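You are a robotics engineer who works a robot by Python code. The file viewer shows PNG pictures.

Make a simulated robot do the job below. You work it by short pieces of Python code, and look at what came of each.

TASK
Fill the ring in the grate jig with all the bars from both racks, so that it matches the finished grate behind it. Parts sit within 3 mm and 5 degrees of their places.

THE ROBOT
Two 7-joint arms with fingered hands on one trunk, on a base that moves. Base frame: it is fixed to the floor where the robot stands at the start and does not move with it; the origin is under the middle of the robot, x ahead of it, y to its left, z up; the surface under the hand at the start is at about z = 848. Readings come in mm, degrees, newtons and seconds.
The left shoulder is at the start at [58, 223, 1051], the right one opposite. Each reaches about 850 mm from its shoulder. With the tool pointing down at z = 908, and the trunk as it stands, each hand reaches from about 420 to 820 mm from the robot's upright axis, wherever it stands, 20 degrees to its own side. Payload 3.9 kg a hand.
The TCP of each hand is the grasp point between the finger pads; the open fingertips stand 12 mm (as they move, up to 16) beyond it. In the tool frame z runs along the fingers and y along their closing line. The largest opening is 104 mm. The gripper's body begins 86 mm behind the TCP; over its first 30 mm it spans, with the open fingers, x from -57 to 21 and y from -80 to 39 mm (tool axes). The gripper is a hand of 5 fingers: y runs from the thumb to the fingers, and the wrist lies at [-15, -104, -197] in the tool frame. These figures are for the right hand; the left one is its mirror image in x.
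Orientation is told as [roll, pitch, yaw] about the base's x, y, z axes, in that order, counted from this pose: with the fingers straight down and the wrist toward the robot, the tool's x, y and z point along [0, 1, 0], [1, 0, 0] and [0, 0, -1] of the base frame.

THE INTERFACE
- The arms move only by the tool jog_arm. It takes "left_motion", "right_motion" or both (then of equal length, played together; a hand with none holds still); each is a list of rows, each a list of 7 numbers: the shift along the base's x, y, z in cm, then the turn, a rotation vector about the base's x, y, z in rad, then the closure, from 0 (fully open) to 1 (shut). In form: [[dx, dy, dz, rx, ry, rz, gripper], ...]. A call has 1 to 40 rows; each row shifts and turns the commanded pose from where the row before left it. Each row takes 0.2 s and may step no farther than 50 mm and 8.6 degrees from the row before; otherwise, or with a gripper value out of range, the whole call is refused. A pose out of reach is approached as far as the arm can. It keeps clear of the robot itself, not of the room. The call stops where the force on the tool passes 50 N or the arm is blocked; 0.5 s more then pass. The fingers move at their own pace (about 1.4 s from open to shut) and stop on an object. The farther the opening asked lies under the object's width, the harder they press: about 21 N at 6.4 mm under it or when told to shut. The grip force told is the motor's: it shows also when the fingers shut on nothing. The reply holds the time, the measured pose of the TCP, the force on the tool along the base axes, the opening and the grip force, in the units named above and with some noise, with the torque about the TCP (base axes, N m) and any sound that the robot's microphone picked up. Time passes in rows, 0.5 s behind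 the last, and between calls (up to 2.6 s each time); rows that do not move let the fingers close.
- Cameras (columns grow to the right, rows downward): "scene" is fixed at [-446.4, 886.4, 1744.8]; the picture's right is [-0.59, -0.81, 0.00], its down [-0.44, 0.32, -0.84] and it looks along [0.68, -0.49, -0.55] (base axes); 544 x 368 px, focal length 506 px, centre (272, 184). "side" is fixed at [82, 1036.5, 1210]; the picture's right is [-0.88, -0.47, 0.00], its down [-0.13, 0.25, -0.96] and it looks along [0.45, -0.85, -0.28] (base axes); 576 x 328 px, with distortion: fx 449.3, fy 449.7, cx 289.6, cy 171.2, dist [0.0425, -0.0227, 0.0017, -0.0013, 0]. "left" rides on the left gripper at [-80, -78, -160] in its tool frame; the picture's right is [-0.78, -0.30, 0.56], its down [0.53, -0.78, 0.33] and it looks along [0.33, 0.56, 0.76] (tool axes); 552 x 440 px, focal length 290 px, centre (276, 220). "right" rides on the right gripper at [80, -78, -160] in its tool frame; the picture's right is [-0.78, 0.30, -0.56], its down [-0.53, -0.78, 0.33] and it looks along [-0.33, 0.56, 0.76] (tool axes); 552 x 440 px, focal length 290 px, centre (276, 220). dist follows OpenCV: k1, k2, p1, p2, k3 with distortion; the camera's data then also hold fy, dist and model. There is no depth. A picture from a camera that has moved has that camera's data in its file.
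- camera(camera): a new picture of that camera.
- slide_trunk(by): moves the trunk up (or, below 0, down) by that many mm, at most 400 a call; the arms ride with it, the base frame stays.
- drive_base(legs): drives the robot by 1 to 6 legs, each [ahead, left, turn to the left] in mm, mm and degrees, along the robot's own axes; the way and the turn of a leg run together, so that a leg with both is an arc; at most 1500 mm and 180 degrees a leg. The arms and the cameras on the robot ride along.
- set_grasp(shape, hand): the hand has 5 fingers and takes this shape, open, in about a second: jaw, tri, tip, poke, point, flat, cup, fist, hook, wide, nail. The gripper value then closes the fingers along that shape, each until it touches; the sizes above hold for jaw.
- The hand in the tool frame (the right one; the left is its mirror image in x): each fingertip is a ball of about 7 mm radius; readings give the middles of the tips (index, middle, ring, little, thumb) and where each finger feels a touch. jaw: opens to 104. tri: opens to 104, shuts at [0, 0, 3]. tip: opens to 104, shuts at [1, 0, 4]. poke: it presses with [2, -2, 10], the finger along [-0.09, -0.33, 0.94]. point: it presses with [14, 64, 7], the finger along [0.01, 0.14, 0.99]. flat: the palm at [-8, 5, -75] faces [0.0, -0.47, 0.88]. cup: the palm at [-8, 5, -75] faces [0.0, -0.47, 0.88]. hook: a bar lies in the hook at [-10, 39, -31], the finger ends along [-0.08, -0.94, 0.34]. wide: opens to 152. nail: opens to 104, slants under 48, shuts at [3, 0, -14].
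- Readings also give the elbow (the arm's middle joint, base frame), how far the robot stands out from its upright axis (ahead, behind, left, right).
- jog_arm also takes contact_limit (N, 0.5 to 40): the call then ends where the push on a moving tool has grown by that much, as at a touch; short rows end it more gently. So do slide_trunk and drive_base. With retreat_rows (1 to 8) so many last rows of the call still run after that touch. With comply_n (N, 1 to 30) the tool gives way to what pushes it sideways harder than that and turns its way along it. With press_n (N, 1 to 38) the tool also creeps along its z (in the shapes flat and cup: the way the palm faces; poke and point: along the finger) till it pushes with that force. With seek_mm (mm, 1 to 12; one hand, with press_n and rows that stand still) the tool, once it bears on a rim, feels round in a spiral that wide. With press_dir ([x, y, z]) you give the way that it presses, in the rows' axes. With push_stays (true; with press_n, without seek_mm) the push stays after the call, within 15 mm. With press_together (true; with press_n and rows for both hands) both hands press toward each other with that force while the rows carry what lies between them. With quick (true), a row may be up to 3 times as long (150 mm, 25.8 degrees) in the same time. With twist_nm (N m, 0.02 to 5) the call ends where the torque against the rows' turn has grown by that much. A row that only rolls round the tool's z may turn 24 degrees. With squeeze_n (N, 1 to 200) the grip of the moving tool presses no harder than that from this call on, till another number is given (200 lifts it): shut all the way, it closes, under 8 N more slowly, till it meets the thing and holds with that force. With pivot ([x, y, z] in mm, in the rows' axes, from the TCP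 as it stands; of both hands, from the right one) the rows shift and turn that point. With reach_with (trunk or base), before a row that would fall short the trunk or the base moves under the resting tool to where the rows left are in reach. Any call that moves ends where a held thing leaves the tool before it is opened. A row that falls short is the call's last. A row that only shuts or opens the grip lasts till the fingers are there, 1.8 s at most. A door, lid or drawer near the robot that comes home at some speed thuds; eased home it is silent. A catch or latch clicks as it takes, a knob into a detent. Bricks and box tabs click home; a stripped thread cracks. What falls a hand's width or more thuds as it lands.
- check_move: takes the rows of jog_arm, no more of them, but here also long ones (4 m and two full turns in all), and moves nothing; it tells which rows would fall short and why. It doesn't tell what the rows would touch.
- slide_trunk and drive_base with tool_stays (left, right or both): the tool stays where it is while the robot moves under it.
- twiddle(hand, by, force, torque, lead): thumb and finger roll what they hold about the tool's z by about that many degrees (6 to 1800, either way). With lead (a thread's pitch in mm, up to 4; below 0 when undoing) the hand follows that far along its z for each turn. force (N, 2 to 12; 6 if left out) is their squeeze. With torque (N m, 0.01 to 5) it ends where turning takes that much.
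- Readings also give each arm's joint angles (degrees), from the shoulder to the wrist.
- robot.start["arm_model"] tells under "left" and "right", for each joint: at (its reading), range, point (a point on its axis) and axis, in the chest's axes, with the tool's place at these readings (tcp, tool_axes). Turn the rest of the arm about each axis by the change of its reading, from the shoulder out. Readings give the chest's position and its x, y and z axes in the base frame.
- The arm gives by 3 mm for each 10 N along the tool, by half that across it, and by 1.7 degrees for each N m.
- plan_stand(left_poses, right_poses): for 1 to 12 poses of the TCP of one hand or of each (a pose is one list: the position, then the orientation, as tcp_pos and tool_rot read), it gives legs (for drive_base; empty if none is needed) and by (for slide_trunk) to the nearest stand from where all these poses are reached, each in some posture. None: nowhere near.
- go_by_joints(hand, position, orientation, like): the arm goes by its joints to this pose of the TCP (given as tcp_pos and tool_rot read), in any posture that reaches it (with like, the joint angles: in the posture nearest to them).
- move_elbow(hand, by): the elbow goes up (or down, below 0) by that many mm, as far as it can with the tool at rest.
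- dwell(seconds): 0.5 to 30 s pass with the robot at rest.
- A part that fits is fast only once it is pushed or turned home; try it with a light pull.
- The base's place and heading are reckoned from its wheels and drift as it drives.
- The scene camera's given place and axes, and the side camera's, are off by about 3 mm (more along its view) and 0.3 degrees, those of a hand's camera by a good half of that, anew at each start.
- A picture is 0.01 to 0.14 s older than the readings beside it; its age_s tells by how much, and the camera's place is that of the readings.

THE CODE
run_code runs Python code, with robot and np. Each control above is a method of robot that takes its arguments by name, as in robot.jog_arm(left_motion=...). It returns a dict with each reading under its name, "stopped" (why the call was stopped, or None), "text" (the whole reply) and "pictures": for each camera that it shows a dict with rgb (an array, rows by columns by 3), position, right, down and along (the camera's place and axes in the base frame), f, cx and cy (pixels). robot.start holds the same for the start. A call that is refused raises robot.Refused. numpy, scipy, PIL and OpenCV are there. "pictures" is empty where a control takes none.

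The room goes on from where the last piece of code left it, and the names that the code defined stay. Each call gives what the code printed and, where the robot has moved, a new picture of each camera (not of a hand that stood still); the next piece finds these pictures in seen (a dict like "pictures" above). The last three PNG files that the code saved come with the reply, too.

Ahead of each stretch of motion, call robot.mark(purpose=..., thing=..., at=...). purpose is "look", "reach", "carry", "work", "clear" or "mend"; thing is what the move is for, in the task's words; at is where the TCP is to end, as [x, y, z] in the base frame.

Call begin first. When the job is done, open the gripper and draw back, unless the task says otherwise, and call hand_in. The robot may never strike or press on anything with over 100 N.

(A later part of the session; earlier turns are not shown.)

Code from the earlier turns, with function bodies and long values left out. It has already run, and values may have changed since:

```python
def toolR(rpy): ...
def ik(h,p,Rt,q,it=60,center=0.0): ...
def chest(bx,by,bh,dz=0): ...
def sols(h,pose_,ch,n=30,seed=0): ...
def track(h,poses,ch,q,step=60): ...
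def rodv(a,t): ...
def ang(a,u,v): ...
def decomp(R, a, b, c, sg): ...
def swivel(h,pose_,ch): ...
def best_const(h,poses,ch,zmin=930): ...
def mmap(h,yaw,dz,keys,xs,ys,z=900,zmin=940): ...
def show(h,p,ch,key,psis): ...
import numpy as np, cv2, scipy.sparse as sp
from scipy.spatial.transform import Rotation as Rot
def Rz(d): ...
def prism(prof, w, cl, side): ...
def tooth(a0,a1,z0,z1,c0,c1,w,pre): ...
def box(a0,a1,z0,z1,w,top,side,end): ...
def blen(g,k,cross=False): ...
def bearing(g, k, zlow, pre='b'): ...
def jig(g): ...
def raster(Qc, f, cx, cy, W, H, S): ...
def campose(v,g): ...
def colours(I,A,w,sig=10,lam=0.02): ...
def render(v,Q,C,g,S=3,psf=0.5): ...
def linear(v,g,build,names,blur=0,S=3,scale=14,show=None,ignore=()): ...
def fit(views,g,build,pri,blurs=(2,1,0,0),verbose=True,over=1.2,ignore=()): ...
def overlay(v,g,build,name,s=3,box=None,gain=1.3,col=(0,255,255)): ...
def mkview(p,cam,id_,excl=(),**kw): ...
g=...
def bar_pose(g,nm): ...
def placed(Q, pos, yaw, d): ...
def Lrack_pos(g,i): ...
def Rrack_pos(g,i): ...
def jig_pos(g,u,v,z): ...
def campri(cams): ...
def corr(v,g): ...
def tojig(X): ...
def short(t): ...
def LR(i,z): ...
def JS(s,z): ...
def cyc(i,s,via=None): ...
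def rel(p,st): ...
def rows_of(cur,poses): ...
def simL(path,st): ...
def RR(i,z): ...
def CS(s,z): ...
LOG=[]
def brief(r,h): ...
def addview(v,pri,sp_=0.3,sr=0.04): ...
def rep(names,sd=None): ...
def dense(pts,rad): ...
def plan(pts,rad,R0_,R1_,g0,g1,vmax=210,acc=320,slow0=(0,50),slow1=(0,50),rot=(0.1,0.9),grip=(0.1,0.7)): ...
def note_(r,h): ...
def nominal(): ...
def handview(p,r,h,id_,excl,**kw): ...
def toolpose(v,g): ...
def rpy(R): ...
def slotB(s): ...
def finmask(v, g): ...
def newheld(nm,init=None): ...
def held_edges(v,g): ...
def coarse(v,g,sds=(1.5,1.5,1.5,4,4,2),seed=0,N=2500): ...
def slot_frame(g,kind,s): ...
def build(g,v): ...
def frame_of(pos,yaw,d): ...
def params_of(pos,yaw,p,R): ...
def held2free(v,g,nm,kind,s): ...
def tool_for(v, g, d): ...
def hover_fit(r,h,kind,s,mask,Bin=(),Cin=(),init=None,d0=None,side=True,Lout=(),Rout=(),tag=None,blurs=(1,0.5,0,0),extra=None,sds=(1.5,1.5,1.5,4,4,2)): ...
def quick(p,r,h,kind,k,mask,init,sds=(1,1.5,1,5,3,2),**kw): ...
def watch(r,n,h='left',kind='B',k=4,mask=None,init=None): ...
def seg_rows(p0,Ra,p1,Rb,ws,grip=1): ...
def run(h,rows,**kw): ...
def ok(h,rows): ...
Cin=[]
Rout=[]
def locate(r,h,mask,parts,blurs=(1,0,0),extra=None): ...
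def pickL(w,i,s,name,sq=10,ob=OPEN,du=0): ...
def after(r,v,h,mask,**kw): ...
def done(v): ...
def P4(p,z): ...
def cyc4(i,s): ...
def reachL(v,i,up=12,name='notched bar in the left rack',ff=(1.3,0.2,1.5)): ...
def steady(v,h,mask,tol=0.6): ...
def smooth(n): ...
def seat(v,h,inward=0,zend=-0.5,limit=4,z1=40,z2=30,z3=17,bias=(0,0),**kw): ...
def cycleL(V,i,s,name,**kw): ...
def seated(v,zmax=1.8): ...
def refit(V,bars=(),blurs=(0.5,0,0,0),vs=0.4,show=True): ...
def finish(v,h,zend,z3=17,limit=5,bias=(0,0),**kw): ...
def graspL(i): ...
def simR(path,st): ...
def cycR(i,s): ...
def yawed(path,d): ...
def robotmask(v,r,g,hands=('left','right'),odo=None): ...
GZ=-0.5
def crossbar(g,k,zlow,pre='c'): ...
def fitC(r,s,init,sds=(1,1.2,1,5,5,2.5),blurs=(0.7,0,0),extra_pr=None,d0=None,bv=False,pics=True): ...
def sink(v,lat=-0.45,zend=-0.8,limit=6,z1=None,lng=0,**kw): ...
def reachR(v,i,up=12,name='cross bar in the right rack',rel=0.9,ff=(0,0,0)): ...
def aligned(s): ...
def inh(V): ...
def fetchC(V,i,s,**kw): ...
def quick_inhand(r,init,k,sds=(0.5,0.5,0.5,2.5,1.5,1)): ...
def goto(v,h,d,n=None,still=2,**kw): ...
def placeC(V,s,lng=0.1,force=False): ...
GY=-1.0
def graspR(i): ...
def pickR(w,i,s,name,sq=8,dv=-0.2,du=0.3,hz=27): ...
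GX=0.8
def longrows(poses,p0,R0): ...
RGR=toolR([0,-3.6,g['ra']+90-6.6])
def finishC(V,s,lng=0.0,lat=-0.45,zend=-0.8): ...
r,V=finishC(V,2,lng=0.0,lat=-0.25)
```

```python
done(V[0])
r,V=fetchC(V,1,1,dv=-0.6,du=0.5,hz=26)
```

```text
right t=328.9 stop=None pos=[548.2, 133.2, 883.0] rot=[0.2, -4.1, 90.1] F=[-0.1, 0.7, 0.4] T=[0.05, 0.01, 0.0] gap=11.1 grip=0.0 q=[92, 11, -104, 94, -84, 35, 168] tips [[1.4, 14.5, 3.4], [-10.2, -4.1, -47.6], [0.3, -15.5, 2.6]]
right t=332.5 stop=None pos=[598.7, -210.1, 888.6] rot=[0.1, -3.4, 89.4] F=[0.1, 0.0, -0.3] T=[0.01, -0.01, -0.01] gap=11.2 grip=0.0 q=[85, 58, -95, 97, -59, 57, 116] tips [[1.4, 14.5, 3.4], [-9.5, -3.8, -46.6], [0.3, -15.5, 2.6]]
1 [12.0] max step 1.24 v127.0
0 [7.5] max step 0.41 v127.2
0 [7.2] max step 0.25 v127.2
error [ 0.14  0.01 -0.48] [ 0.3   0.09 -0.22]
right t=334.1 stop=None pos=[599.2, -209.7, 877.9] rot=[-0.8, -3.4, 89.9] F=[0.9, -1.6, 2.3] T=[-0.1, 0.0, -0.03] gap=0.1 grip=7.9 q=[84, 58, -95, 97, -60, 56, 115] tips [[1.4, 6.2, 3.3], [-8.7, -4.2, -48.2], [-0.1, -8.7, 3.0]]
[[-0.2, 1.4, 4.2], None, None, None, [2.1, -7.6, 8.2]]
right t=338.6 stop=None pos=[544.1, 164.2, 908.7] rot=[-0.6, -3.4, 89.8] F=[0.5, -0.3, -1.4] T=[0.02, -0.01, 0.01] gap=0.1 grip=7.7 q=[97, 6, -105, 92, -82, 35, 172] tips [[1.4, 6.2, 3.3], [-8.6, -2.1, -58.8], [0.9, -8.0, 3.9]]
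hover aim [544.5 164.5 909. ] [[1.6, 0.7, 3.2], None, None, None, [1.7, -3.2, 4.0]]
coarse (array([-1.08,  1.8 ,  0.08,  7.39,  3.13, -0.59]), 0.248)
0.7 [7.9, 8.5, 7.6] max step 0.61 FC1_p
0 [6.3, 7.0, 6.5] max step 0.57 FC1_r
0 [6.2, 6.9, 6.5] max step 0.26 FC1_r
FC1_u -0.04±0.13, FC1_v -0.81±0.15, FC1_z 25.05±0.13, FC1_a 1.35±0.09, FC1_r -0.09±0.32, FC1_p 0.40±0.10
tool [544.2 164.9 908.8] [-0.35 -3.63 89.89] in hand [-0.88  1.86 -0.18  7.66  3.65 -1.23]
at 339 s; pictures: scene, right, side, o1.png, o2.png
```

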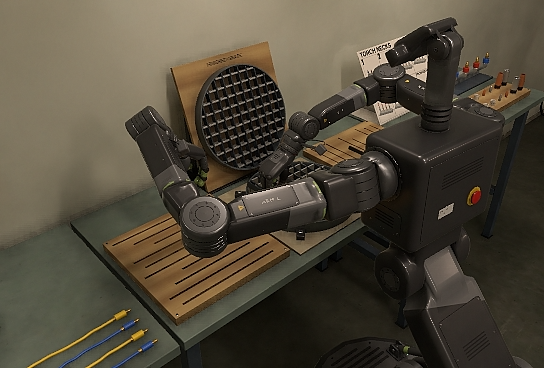

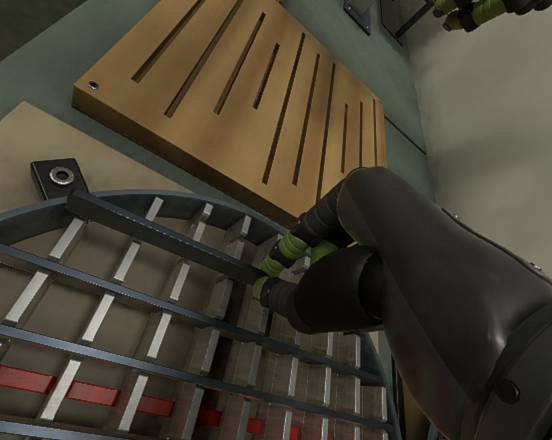

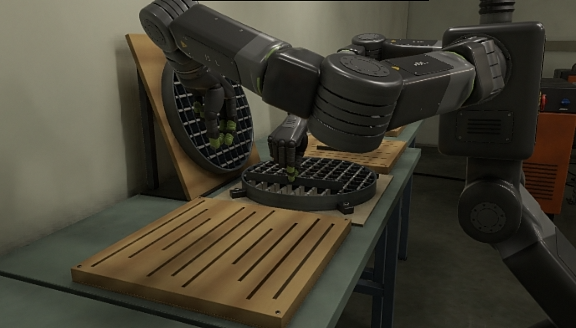

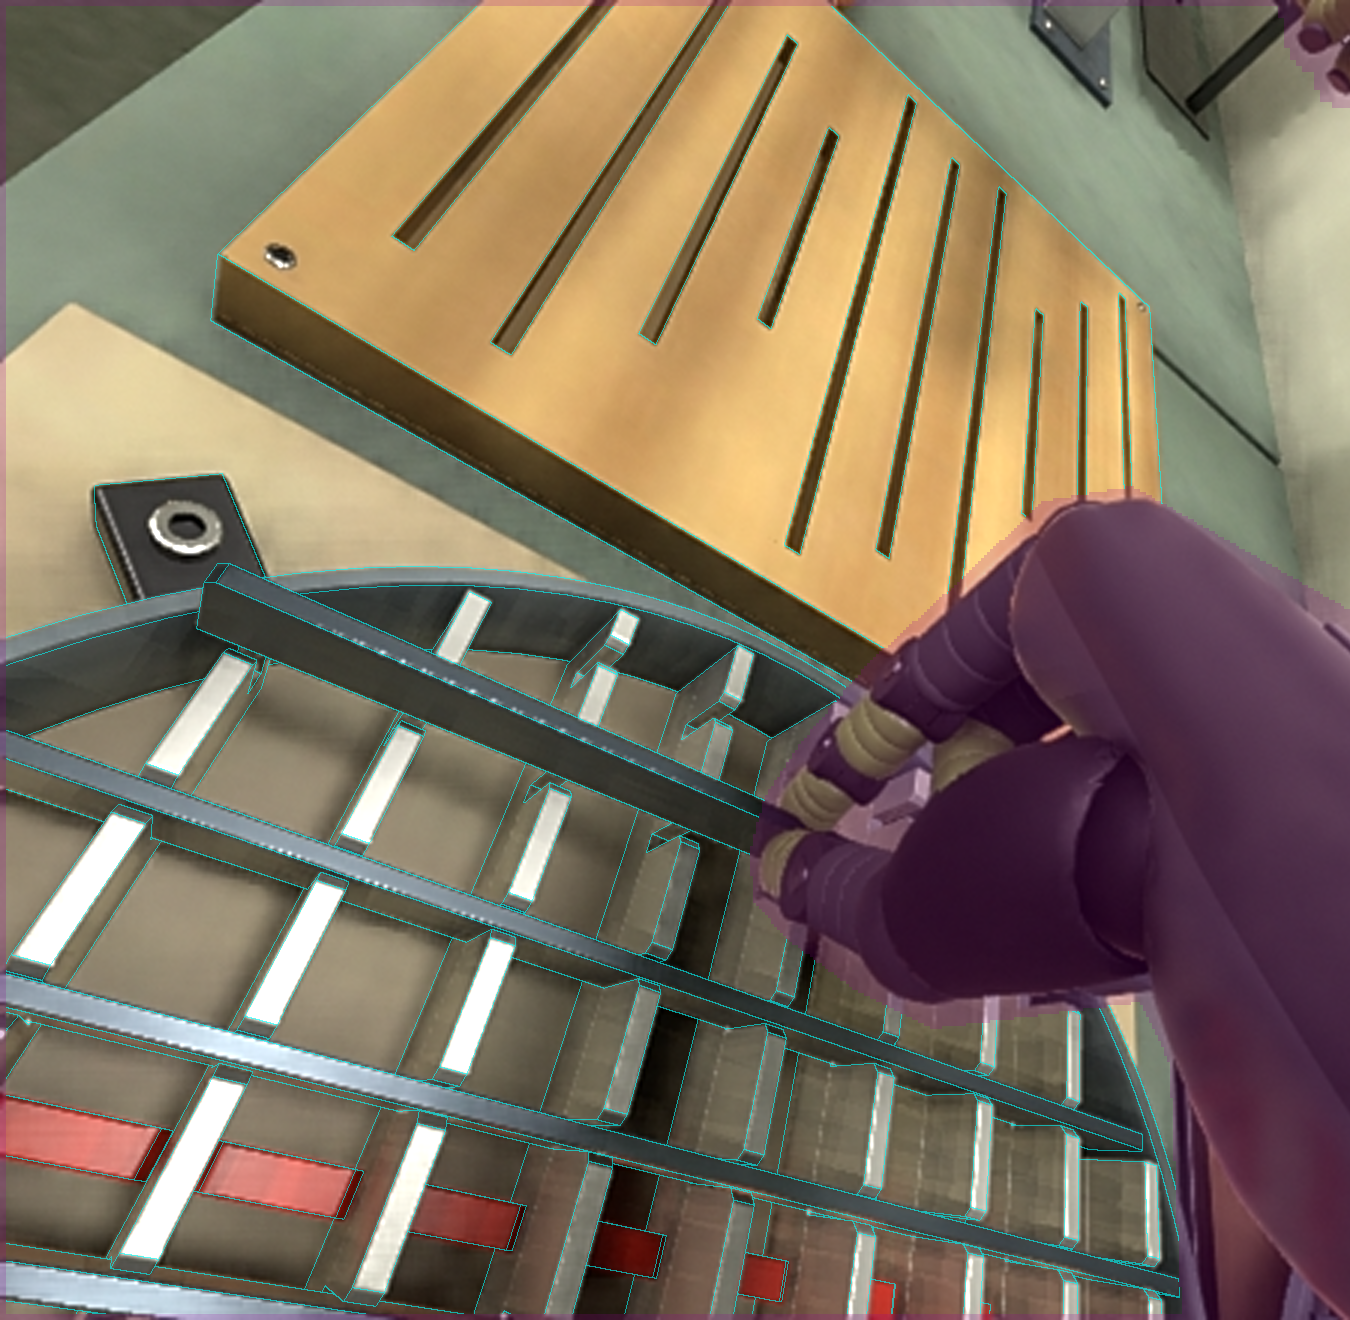

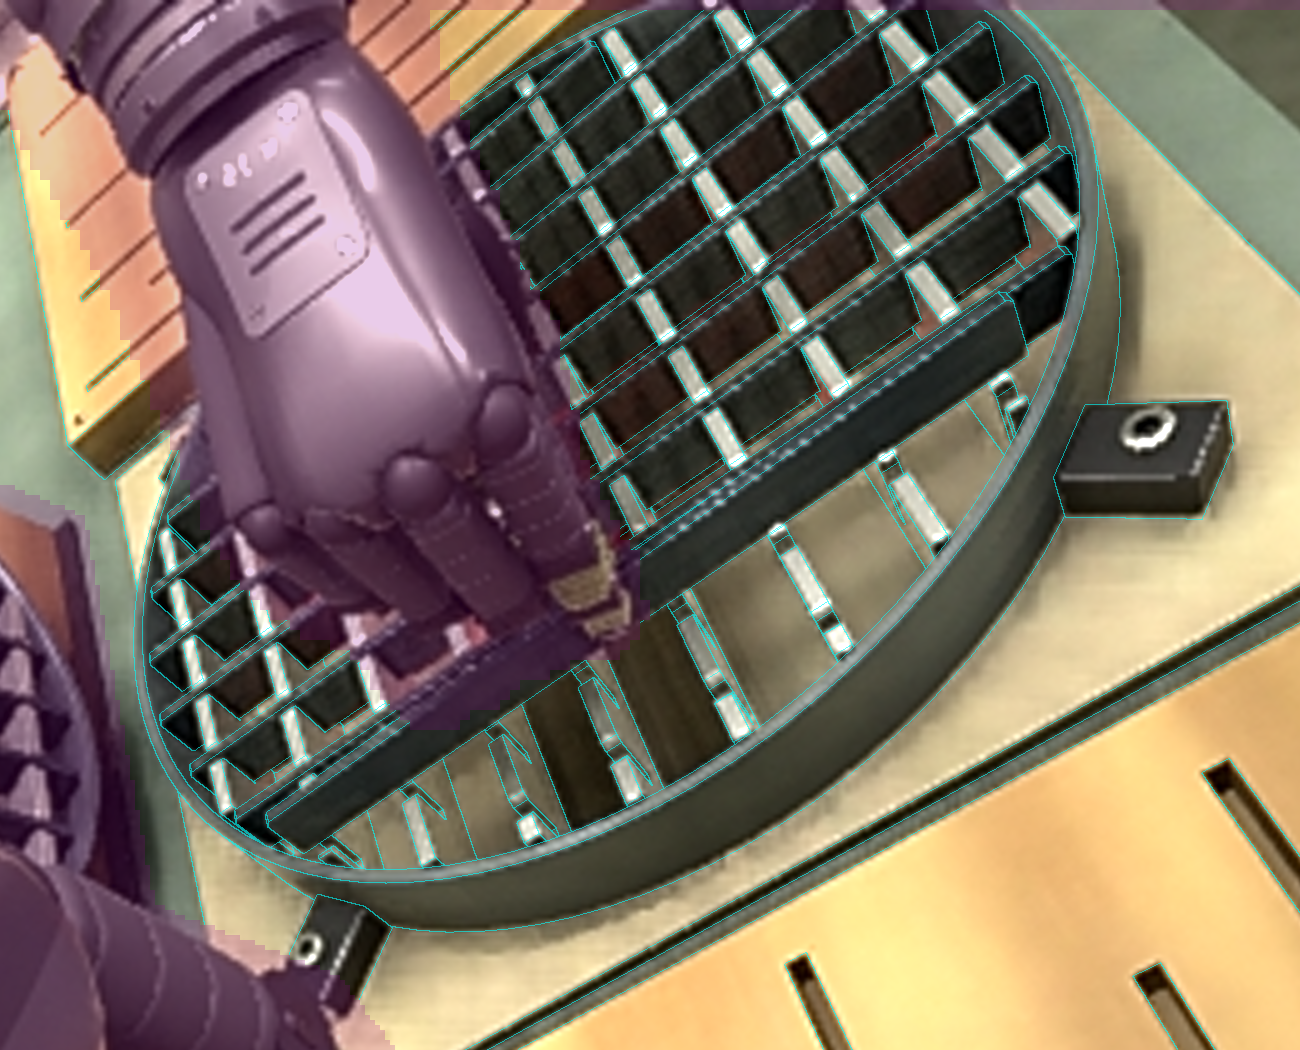

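```python
r=goto(V[0],'right',[-0.2,0,22.8,0.1,0,0],n=5)
if r is not None:
    V=fitC(r,1,inh(V),sds=(0.7,0.8,0.7,2.5,2,1))
    if aligned(1): r,V=finishC(V,1,lng=0,lat=-0.2)
```

```text
right t=340.5 stop=None pos=[544.6, 164.4, 905.5] rot=[-0.5, -3.6, 88.6] F=[-0.6, 0.1, -1.7] T=[0.01, -0.03, -0.01] gap=0.1 grip=8.2 q=[104, 3, -114, 92, -74, 26, 172] tips [[1.4, 6.2, 3.3], [-8.6, -2.1, -58.8], [0.9, -8.0, 3.9]]
coarse (array([-0.88,  1.39, -0.11,  7.63,  3.08, -1.16]), 0.246)
0.7 [7.9, 8.8, 7.6] max step 0.47 FC1_z
0 [6.2, 7.3, 6.5] max step 0.59 FC1_r
0 [6.2, 7.2, 6.5] max step 0.26 FC1_r
FC1_u -0.93±0.13, FC1_v -0.07±0.16, FC1_z 22.27±0.14, FC1_a -0.21±0.09, FC1_r -0.10±0.33, FC1_p 0.09±0.10
tool [544.9 165.7 906.2] [-0.36 -3.64 88.56] in hand [-0.81  1.96 -0.35  7.45  3.66 -0.92]
right t=342.7 stop=None pos=[545.7, 163.8, 884.0] rot=[-0.9, -3.9, 88.6] F=[-0.1, -0.3, 0.1] T=[0.02, 0.02, 0.01] gap=0.1 grip=8.0 q=[102, 2, -116, 91, -76, 24, 172] tips [[1.4, 6.2, 3.3], [-8.6, -2.1, -58.8], [0.9, -8.0, 3.9]]
aim [545.1 165.  883.1] [-0.4 -3.7 88.8]
[[2.2, 1.6, 4.3], None, None, None, [1.7, -3.0, 4.0]]
coarse (array([-0.6 ,  1.04, -0.69,  7.33,  2.81, -0.35]), 0.2)
0.7 [8.0, 8.7, 7.7] max step 1.49 FC1_r
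0 [6.2, 7.1, 6.6] max step 0.41 v131l.0
0 [6.2, 7.0, 6.6] max step 0.43 FC1_r
FC1_u -0.23±0.17, FC1_v 1.30±0.29, FC1_z 0.10±0.17, FC1_a 0.10±0.10, FC1_r -0.36±0.63, FC1_p 0.02±0.12
tool [545.2 165.1 883.8] [-0.52 -4.01 88.6 ] in hand [-0.68  0.77 -0.14  7.72  4.27 -1.08]
NOT SEATED [-0.23  1.3   0.1   0.1  -0.36  0.02]
at 343 s; pictures: scene, right, side, o1.png, o2.png
```

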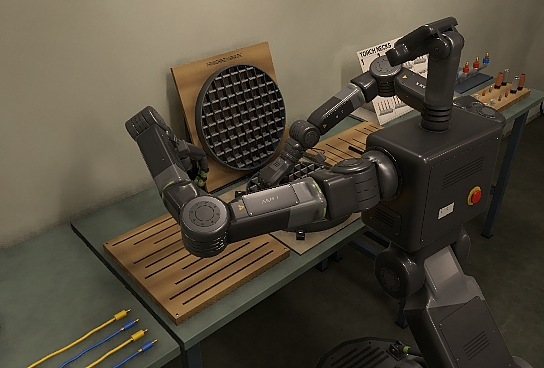

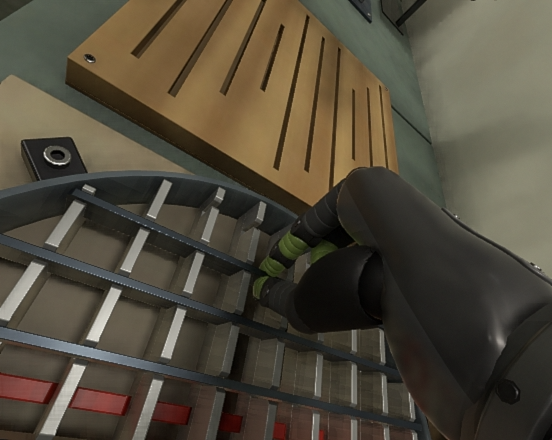

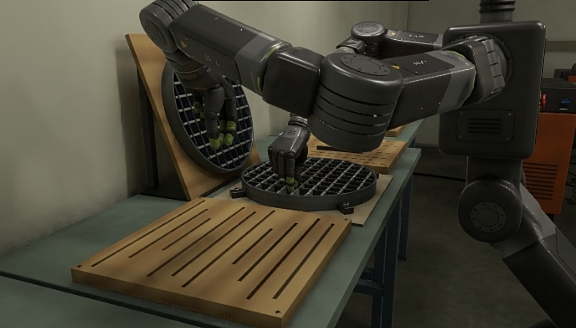

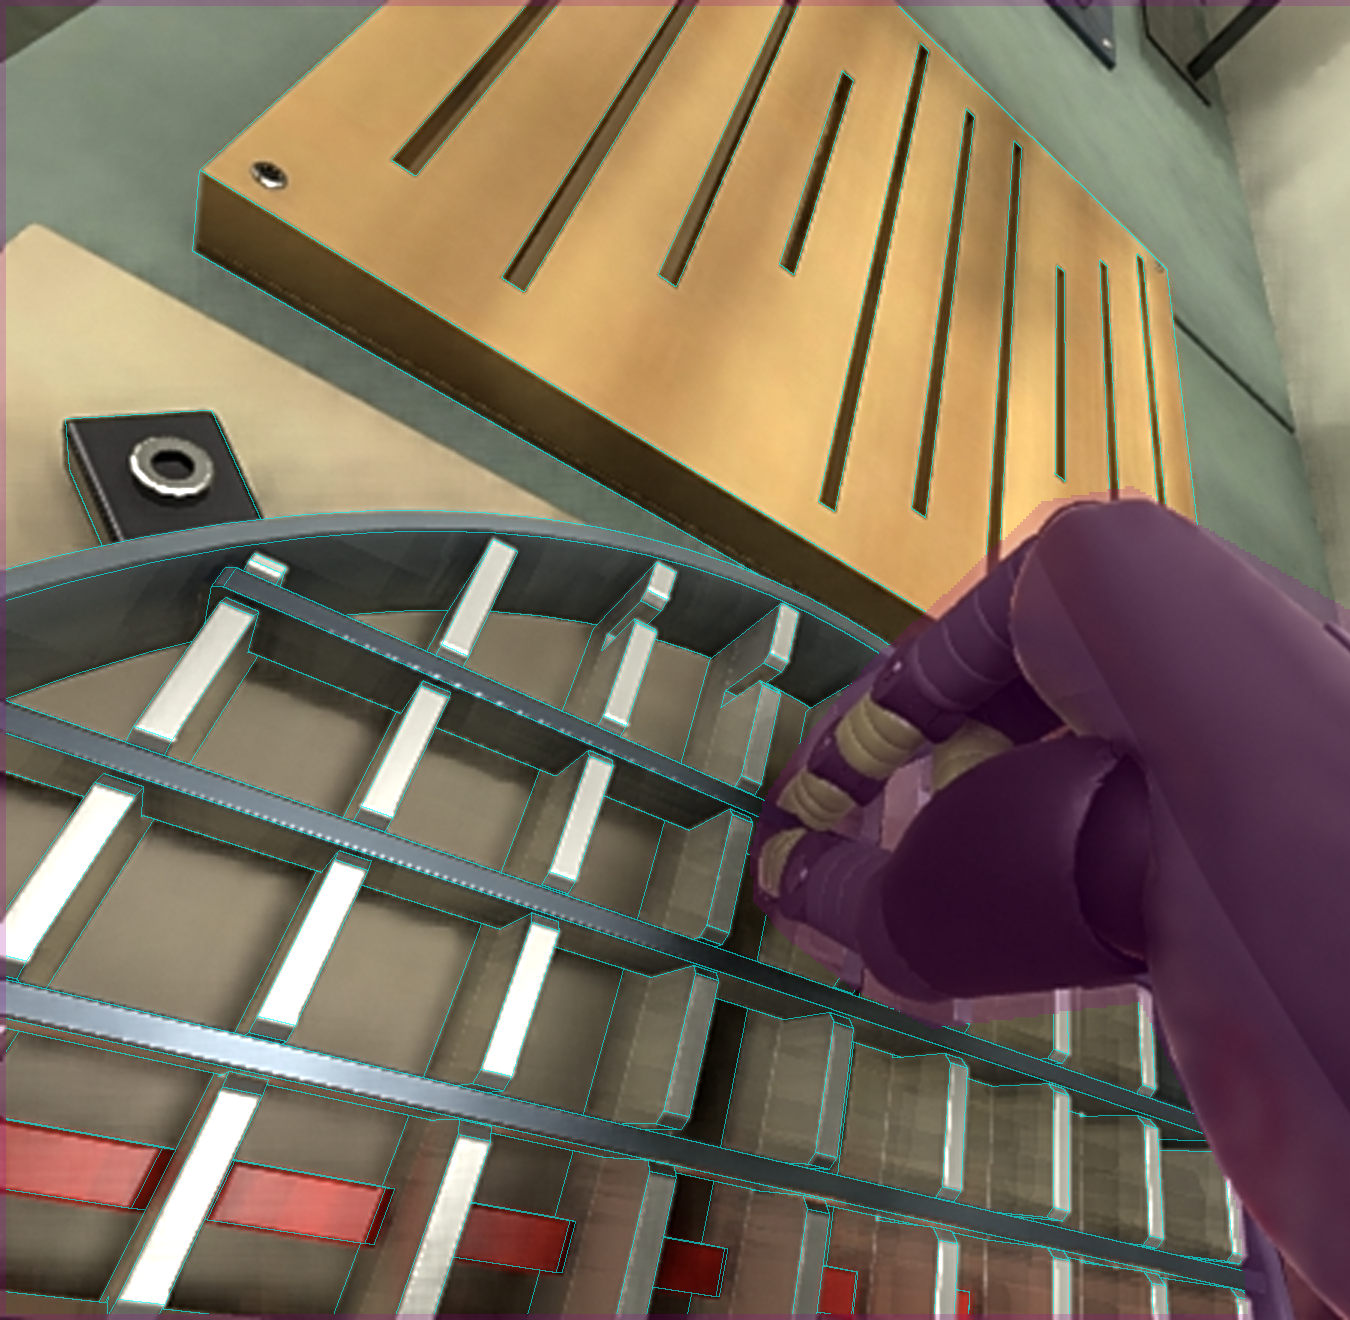

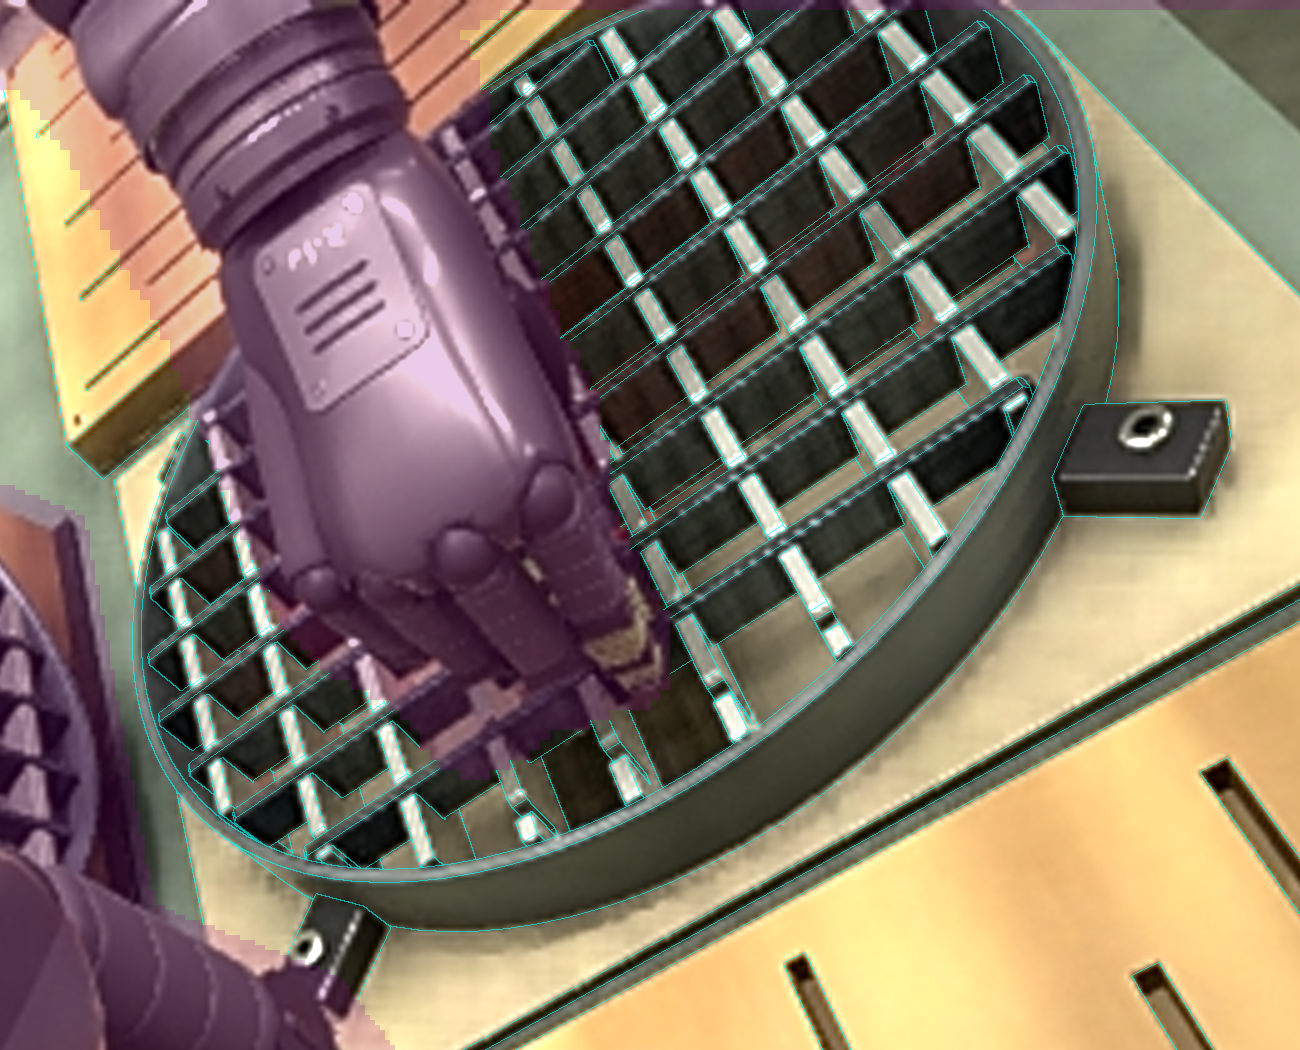

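```python
g['FC1_v']=0.3; done(V[0]); print(Cin,Rout)
RG0=RGR.copy(); pinch=np.array([1.1,-1.0,3.7])
nrm=Rz(g['ra'])@[0,1,0]
RL=Rot.from_rotvec(np.radians(12)*nrm).as_matrix()@RG0; print(np.round(rpy(RL),2))
# same pinch point on the bar as before
off=np.array([0,0,GZ])-RG0@np.array([GX+0.5*0,GY,0])+RG0@pinch-RL@pinch
print(np.round(off,2))
endL=jig_pos(g,0.8,4.5*32-0.6,g['bh']-g['nd']+g['ch'])+off; tgL=Rrack_pos(g,3)+off
p,R=frame_of(*slot_frame(g,'C',0),np.array([0.6,0.3,0,0,0,0.])); F=RL@np.diag([1,-1,-1.])
print('in hand',np.round(params_of(np.zeros(3),0,F.T@(p-endL),F.T@R),2))
tp,tR=toolpose(V[0],g)
for dr in [(0,0,0),(-2.5,-2,-3),(2.5,2,3)]:
    R2=toolR(rpy(RL)+dr)
    P=[(tp+[0,0,35],tR),(tgL+[0,0,40],RL),(tgL,RL),(tgL+[0,0,46],RL),(endL+[0,0,40],RL),(endL+[0,0,24],R2),(endL,R2)]
    print(robot.check_move(right_motion=longrows(P,tp,tR))['text'][:300])
# joint model: wrist angle needed with the elbow kept as at the eighth bar
am=robot.start['arm_model']['right']
def fk(q):
    T=np.eye(4)
    for j in range(7):
        ax=np.array(am['axis'][j]); ax=ax/np.linalg.norm(ax); pt=np.array(am['point'][j]); Rj=Rot.from_rotvec(np.radians(q[j]-am['at'][j])*ax).as_matrix()
        A=np.eye(4); A[:3,:3]=Rj; A[:3,3]=pt-Rj@pt; T=T@A
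    return T[:3,:3]@am['tcp']+T[:3,3],T[:3,:3]@np.array(am['tool_axes']).T
from scipy.optimize import least_squares
Cp=np.array(r['chest position']); Ca=np.array(r['chest axes']).T
q0=np.array(r['right_joint angles']); print(np.round(Cp+Ca@fk(q0)[0],1),r['right_tcp_pos'])
for RR in (RG0,RL):
    def res(x):
        q=np.r_[97,x]; p_,R_=fk(q); return np.r_[Cp+Ca@p_-endL-[0,0,25],200*Rot.from_matrix(Ca@R_@RR.T).as_rotvec()]
    print(np.round(least_squares(res,q0[1:]).x))
```

```text
[9, 8, 7, 6, 5, 4, 3, 2, 1] [6, 5, 9, 4, 7, 0, 2, 8, 1]
[11.93 -2.15 89.01]
[ 1.56  1.07 -0.76]
in hand [-1.13  2.16  0.37  7.38  3.66 11.56]
every row is in reach
right fingertips at the last pose, as now bent (base frame): [[539.0, 202.0, 878.0], [562.0, 191.0, 937.0], [580.0, 188.0, 940.0], [592.0, 188.0, 944.0], [540.0, 188.0, 879.0]]
every row is in reach
right fingertips at the last pose, as now bent (base frame): [[539.0, 202.0, 879.0], [559.0, 188.0, 937.0], [577.0, 184.0, 941.0], [588.0, 183.0, 946.0], [539.0, 188.0, 878.0]]
every row is in reach
right fingertips at the last pose, as now bent (base frame): [[538.0, 201.0, 878.0], [564.0, 194.0, 936.0], [583.0, 192.0, 939.0], [595.0, 193.0, 942.0], [540.0, 188.0, 879.0]]
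[545.  163.3 885. ] [545.7, 163.8, 884.0]
[  -1. -106.   86.  -79.   34.  172.]
[  -3. -108.   75.  -54.   40.  156.]
at 343 s; pictures: scene, side
```

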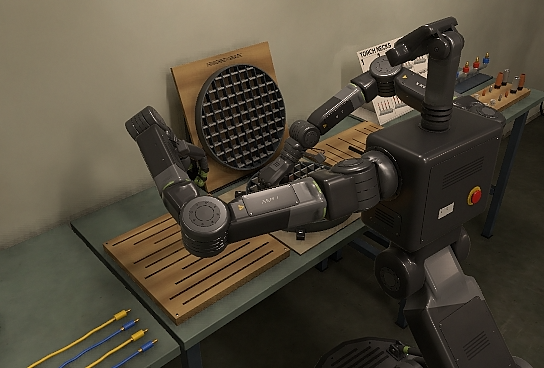

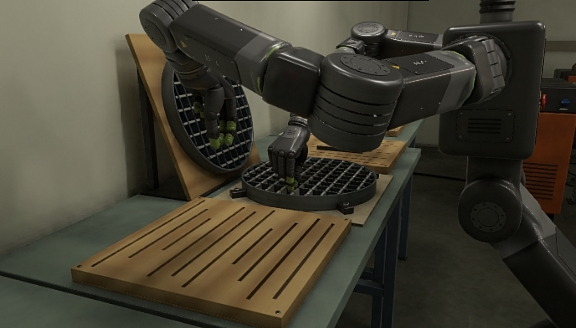

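```python
RL=Rot.from_rotvec(np.radians(7)*nrm).as_matrix()@RG0
off=np.array([0,0,GZ])-RG0@np.array([GX,GY,0])+RG0@pinch-RL@pinch
GX0,GY0,GZ0=GX,GY,GZ
GX,GY,GZ=np.linalg.solve(np.c_[-RL[:,0],-RL[:,1],[0,0,1]],off); RGR=RL; print(GX,GY,GZ,np.round(rpy(RGR),2))
endL=jig_pos(g,0.5,4.5*32,g['bh']-g['nd']+g['ch'])+off
p,R=frame_of(*slot_frame(g,'C',0),np.zeros(6)); F=RL@np.diag([1,-1,-1.])
INH=dict(zip('uvzarp',params_of(np.zeros(3),0,F.T@(p-endL),F.T@R))); print({k:round(float(x),2) for k,x in INH.items()})
r,V=fetchC(V,3,0,dv=-0.5,du=0.6,hz=26)
```

```text
1.2479798469647696 -1.0519355196571993 -0.508866588495363 [ 6.96 -2.77 89.22]
{'u': -1.09, 'v': 1.8, 'z': 0.45, 'a': 7.06, 'r': 3.6, 'p': 6.57}
right t=344.4 stop=None pos=[545.8, 163.7, 884.2] rot=[-0.9, -3.9, 88.6] F=[0.4, -0.2, -0.3] T=[-0.02, 0.04, 0.0] gap=11.2 grip=0.1 q=[102, 2, -116, 91, -76, 24, 172] tips [[1.5, 13.4, 3.7], [-8.1, -4.7, -48.4], [-0.5, -14.8, 3.0]]
right t=348.5 stop=None pos=[608.0, -277.2, 886.3] rot=[6.5, -2.8, 89.3] F=[-0.3, -0.2, 0.9] T=[0.02, -0.03, -0.02] gap=11.2 grip=0.1 q=[91, 59, -102, 85, -48, 68, 105] tips [[1.5, 13.4, 3.7], [-9.3, -3.0, -47.3], [-0.5, -14.8, 3.0]]
1 [9.8] max step 0.78 v133.2
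0 [6.8] max step 0.15 v133.1
0 [6.7] max step 0.10 v133.1
error [ 0.2   0.07 -2.41] [-0.13 -0.01  0.  ]
right t=350.2 stop=None pos=[604.9, -278.6, 877.4] rot=[6.5, -2.8, 89.2] F=[0.6, -0.4, 0.3] T=[0.01, -0.01, 0.04] gap=0.0 grip=8.3 q=[90, 59, -102, 85, -48, 67, 105] tips [[2.7, 5.8, 3.9], [-9.3, -2.7, -50.1], [0.4, -7.8, 3.6]]
[[1.0, 2.1, 3.2], None, None, None, [0.3, -1.4, 3.6]]
right t=355.3 stop=None pos=[539.6, 196.2, 909.6] rot=[6.5, -2.8, 89.2] F=[0.2, -0.4, -1.2] T=[-0.01, 0.01, 0.01] gap=0.0 grip=8.0 q=[98, -1, -106, 81, -65, 37, 163] tips [[0.8, 6.2, 4.4], [-7.4, -1.9, -59.7], [0.0, -6.1, 2.5]]
hover aim [541.6 196.5 908.9] [[0.3, 2.2, 4.0], None, None, None, [0.9, -2.4, 3.7]]
Traceback (most recent call last):
  File "code109", line 8, in <module>
    r,V=fetchC(V,3,0,dv=-0.5,du=0.6,hz=26)
        ~~~~~~^^^^^^^^^^^^^^^^^^^^^^^^^^^^
  File "code87", line 18, in fetchC
    return r,fitC(r,s,INH,sds=(1,1.2,1,3,4,2))
             ~~~~^^^^^^^^^^^^^^^^^^^^^^^^^^^^^
  File "code72", line 5, in fitC
    v=handview(avgpic('right',3),r,'right',tag,[tipRc],**kw); finmask(v,g); robotmask(v,r,g,['left']); pr={}; addview(v,pr,1.0,0.2)
                                                                            ~~~~~~~~~^^^^^^^^^^^^^^^^
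  File "code67", line 5, in robotmask
    pts=fk(h,r[h+'_joint angles'])[2]@CR.T+c; tp_=np.array(r[h+'_tcp_pos']); Rt=toolR(r[h+'_tool_rot']); sx=1 if h=='right' else -1
        ~~^^^^^^^^^^^^^^^^^^^^^^^^
TypeError: fk() takes 1 positional argument but 2 were given
at 355 s; pictures: scene, right, side
```

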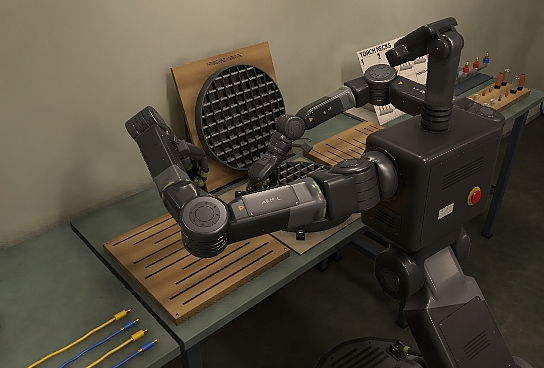

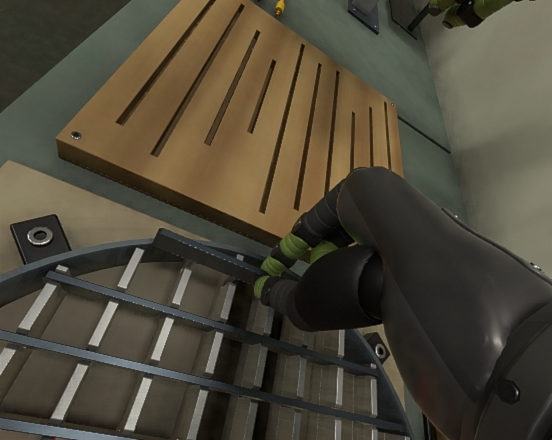

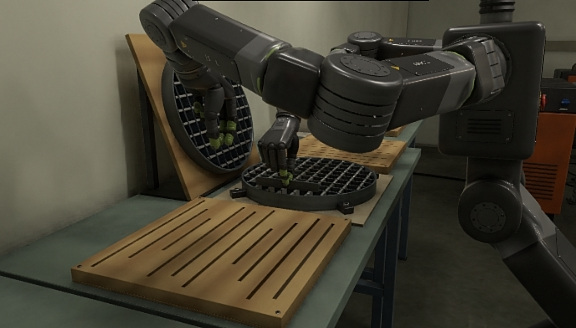

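```python
def fk(h,q):
    a=robot.start['arm_model'][h]; T=np.eye(4); pts=[]
    for j in range(7):
        ax=np.array(a['axis'][j]); ax=ax/np.linalg.norm(ax); pt=np.array(a['point'][j]); pts.append(T[:3,:3]@pt+T[:3,3])
        Rj=Rot.from_rotvec(np.radians(q[j]-a['at'][j])*ax).as_matrix(); A=np.eye(4); A[:3,:3]=Rj; A[:3,3]=pt-Rj@pt; T=T@A
    return T[:3,:3]@a['tcp']+T[:3,3],T[:3,:3]@np.array(a['tool_axes']).T,np.array(pts)
r=LOG[-1]
V=fitC(r,0,INH,sds=(1,1.5,1,3,4,2)); overlay(V[1],g,build,'o2.png',5,(200,20,460,230),gain=1.8)
```

```text
coarse (array([-1.03,  0.6 ,  1.3 ,  6.01,  2.3 ,  5.2 ]), 0.276)
0.7 [7.6, 8.3, 7.7] max step 1.46 FC0_z
0 [6.0, 6.9, 6.5] max step 0.73 FC0_r
0 [6.0, 6.8, 6.5] max step 0.16 FC0_r
FC0_u -0.80±0.19, FC0_v 0.31±0.11, FC0_z 26.15±0.19, FC0_a -1.14±0.20, FC0_r -0.08±0.58, FC0_p 0.75±0.22
tool [540.6 196.8 909.7] [ 6.88 -2.71 89.19] in hand [-0.08  0.68 -0.17  5.89  3.48  5.81]
at 355 s; pictures: o1.png, o2.png
```

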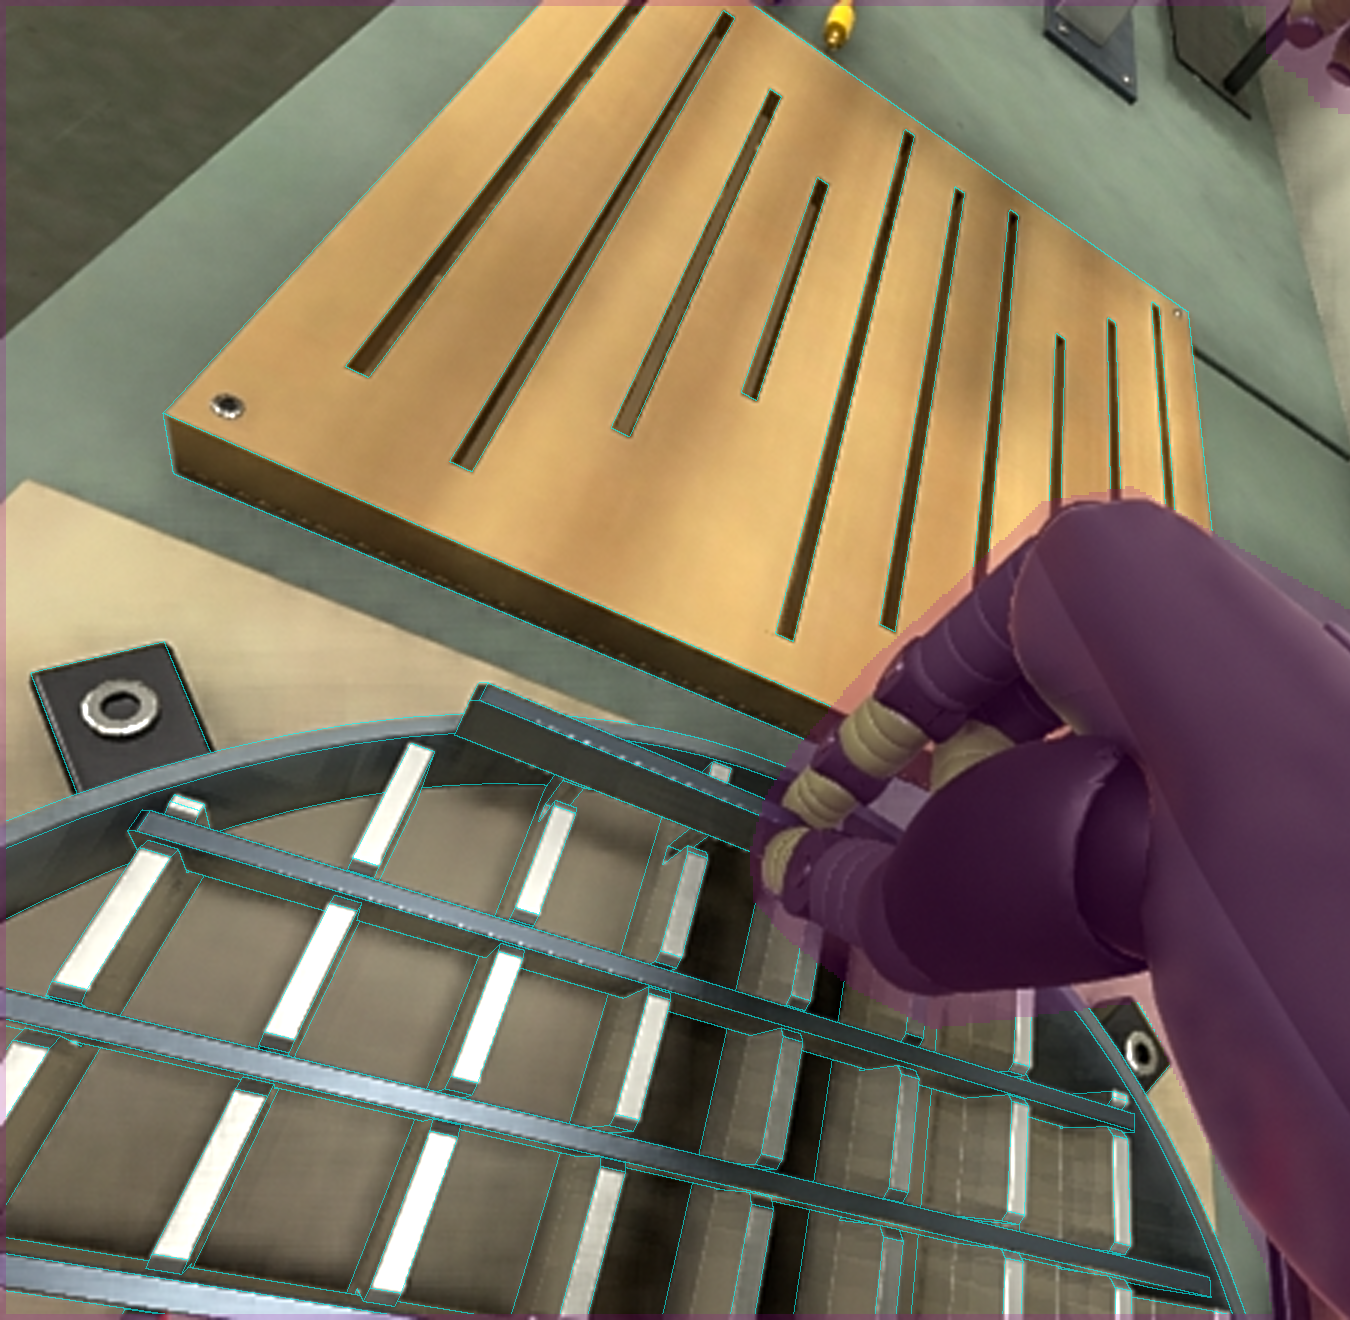

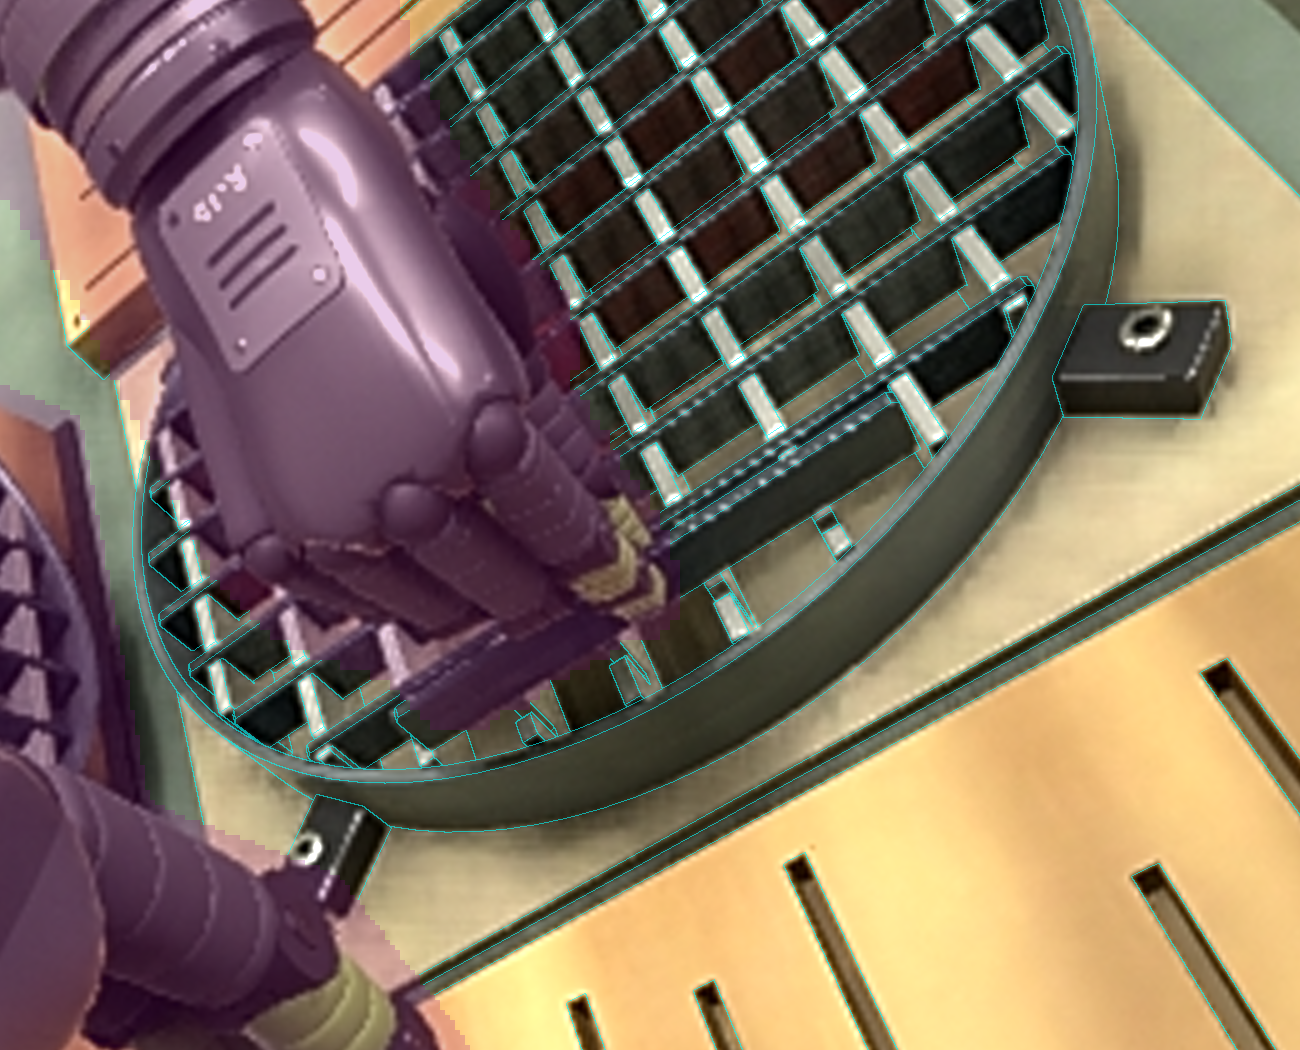

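```python
r,V=finishC(V,0,lng=0.0,lat=0.2,zend=0.8); overlay(V[1],g,build,'o2.png',5,(200,20,460,230),gain=1.8)
```

```text
right t=357.7 stop=None pos=[539.4, 194.3, 884.5] rot=[6.1, -2.8, 90.4] F=[-0.4, 0.9, -0.4] T=[0.01, -0.02, 0.0] gap=0.0 grip=8.3 q=[93, -1, -105, 80, -70, 37, 162] tips [[1.1, 7.0, 3.8], [-7.4, -1.9, -59.7], [0.0, -6.1, 2.5]]
aim [540.4 195.8 884.4] [ 6.1 -2.9 90.4]
[[0.5, 3.4, 3.7], None, None, None, [0.9, -0.7, 2.7]]
coarse (array([-0.07,  2.49, -0.17,  5.47,  3.6 ,  4.64]), 0.241)
0.7 [7.7, 8.7, 7.7] max step 1.24 FC0_r
0 [6.1, 7.2, 6.6] max step 0.50 v136l.0
0 [6.1, 7.1, 6.6] max step 0.18 FC0_r
FC0_u -0.02±0.24, FC0_v -2.10±0.37, FC0_z 1.68±0.22, FC0_a -0.80±0.26, FC0_r -1.53±0.88, FC0_p 0.38±0.26
tool [540.  195.5 885.1] [ 6.29 -2.86 90.25] in hand [ 0.22  2.4  -0.25  5.18  4.94  5.62]
NOT SEATED [-0.02 -2.1   1.68 -0.8  -1.53  0.38]
at 358 s; pictures: scene, right, side, o1.png, o2.png
```

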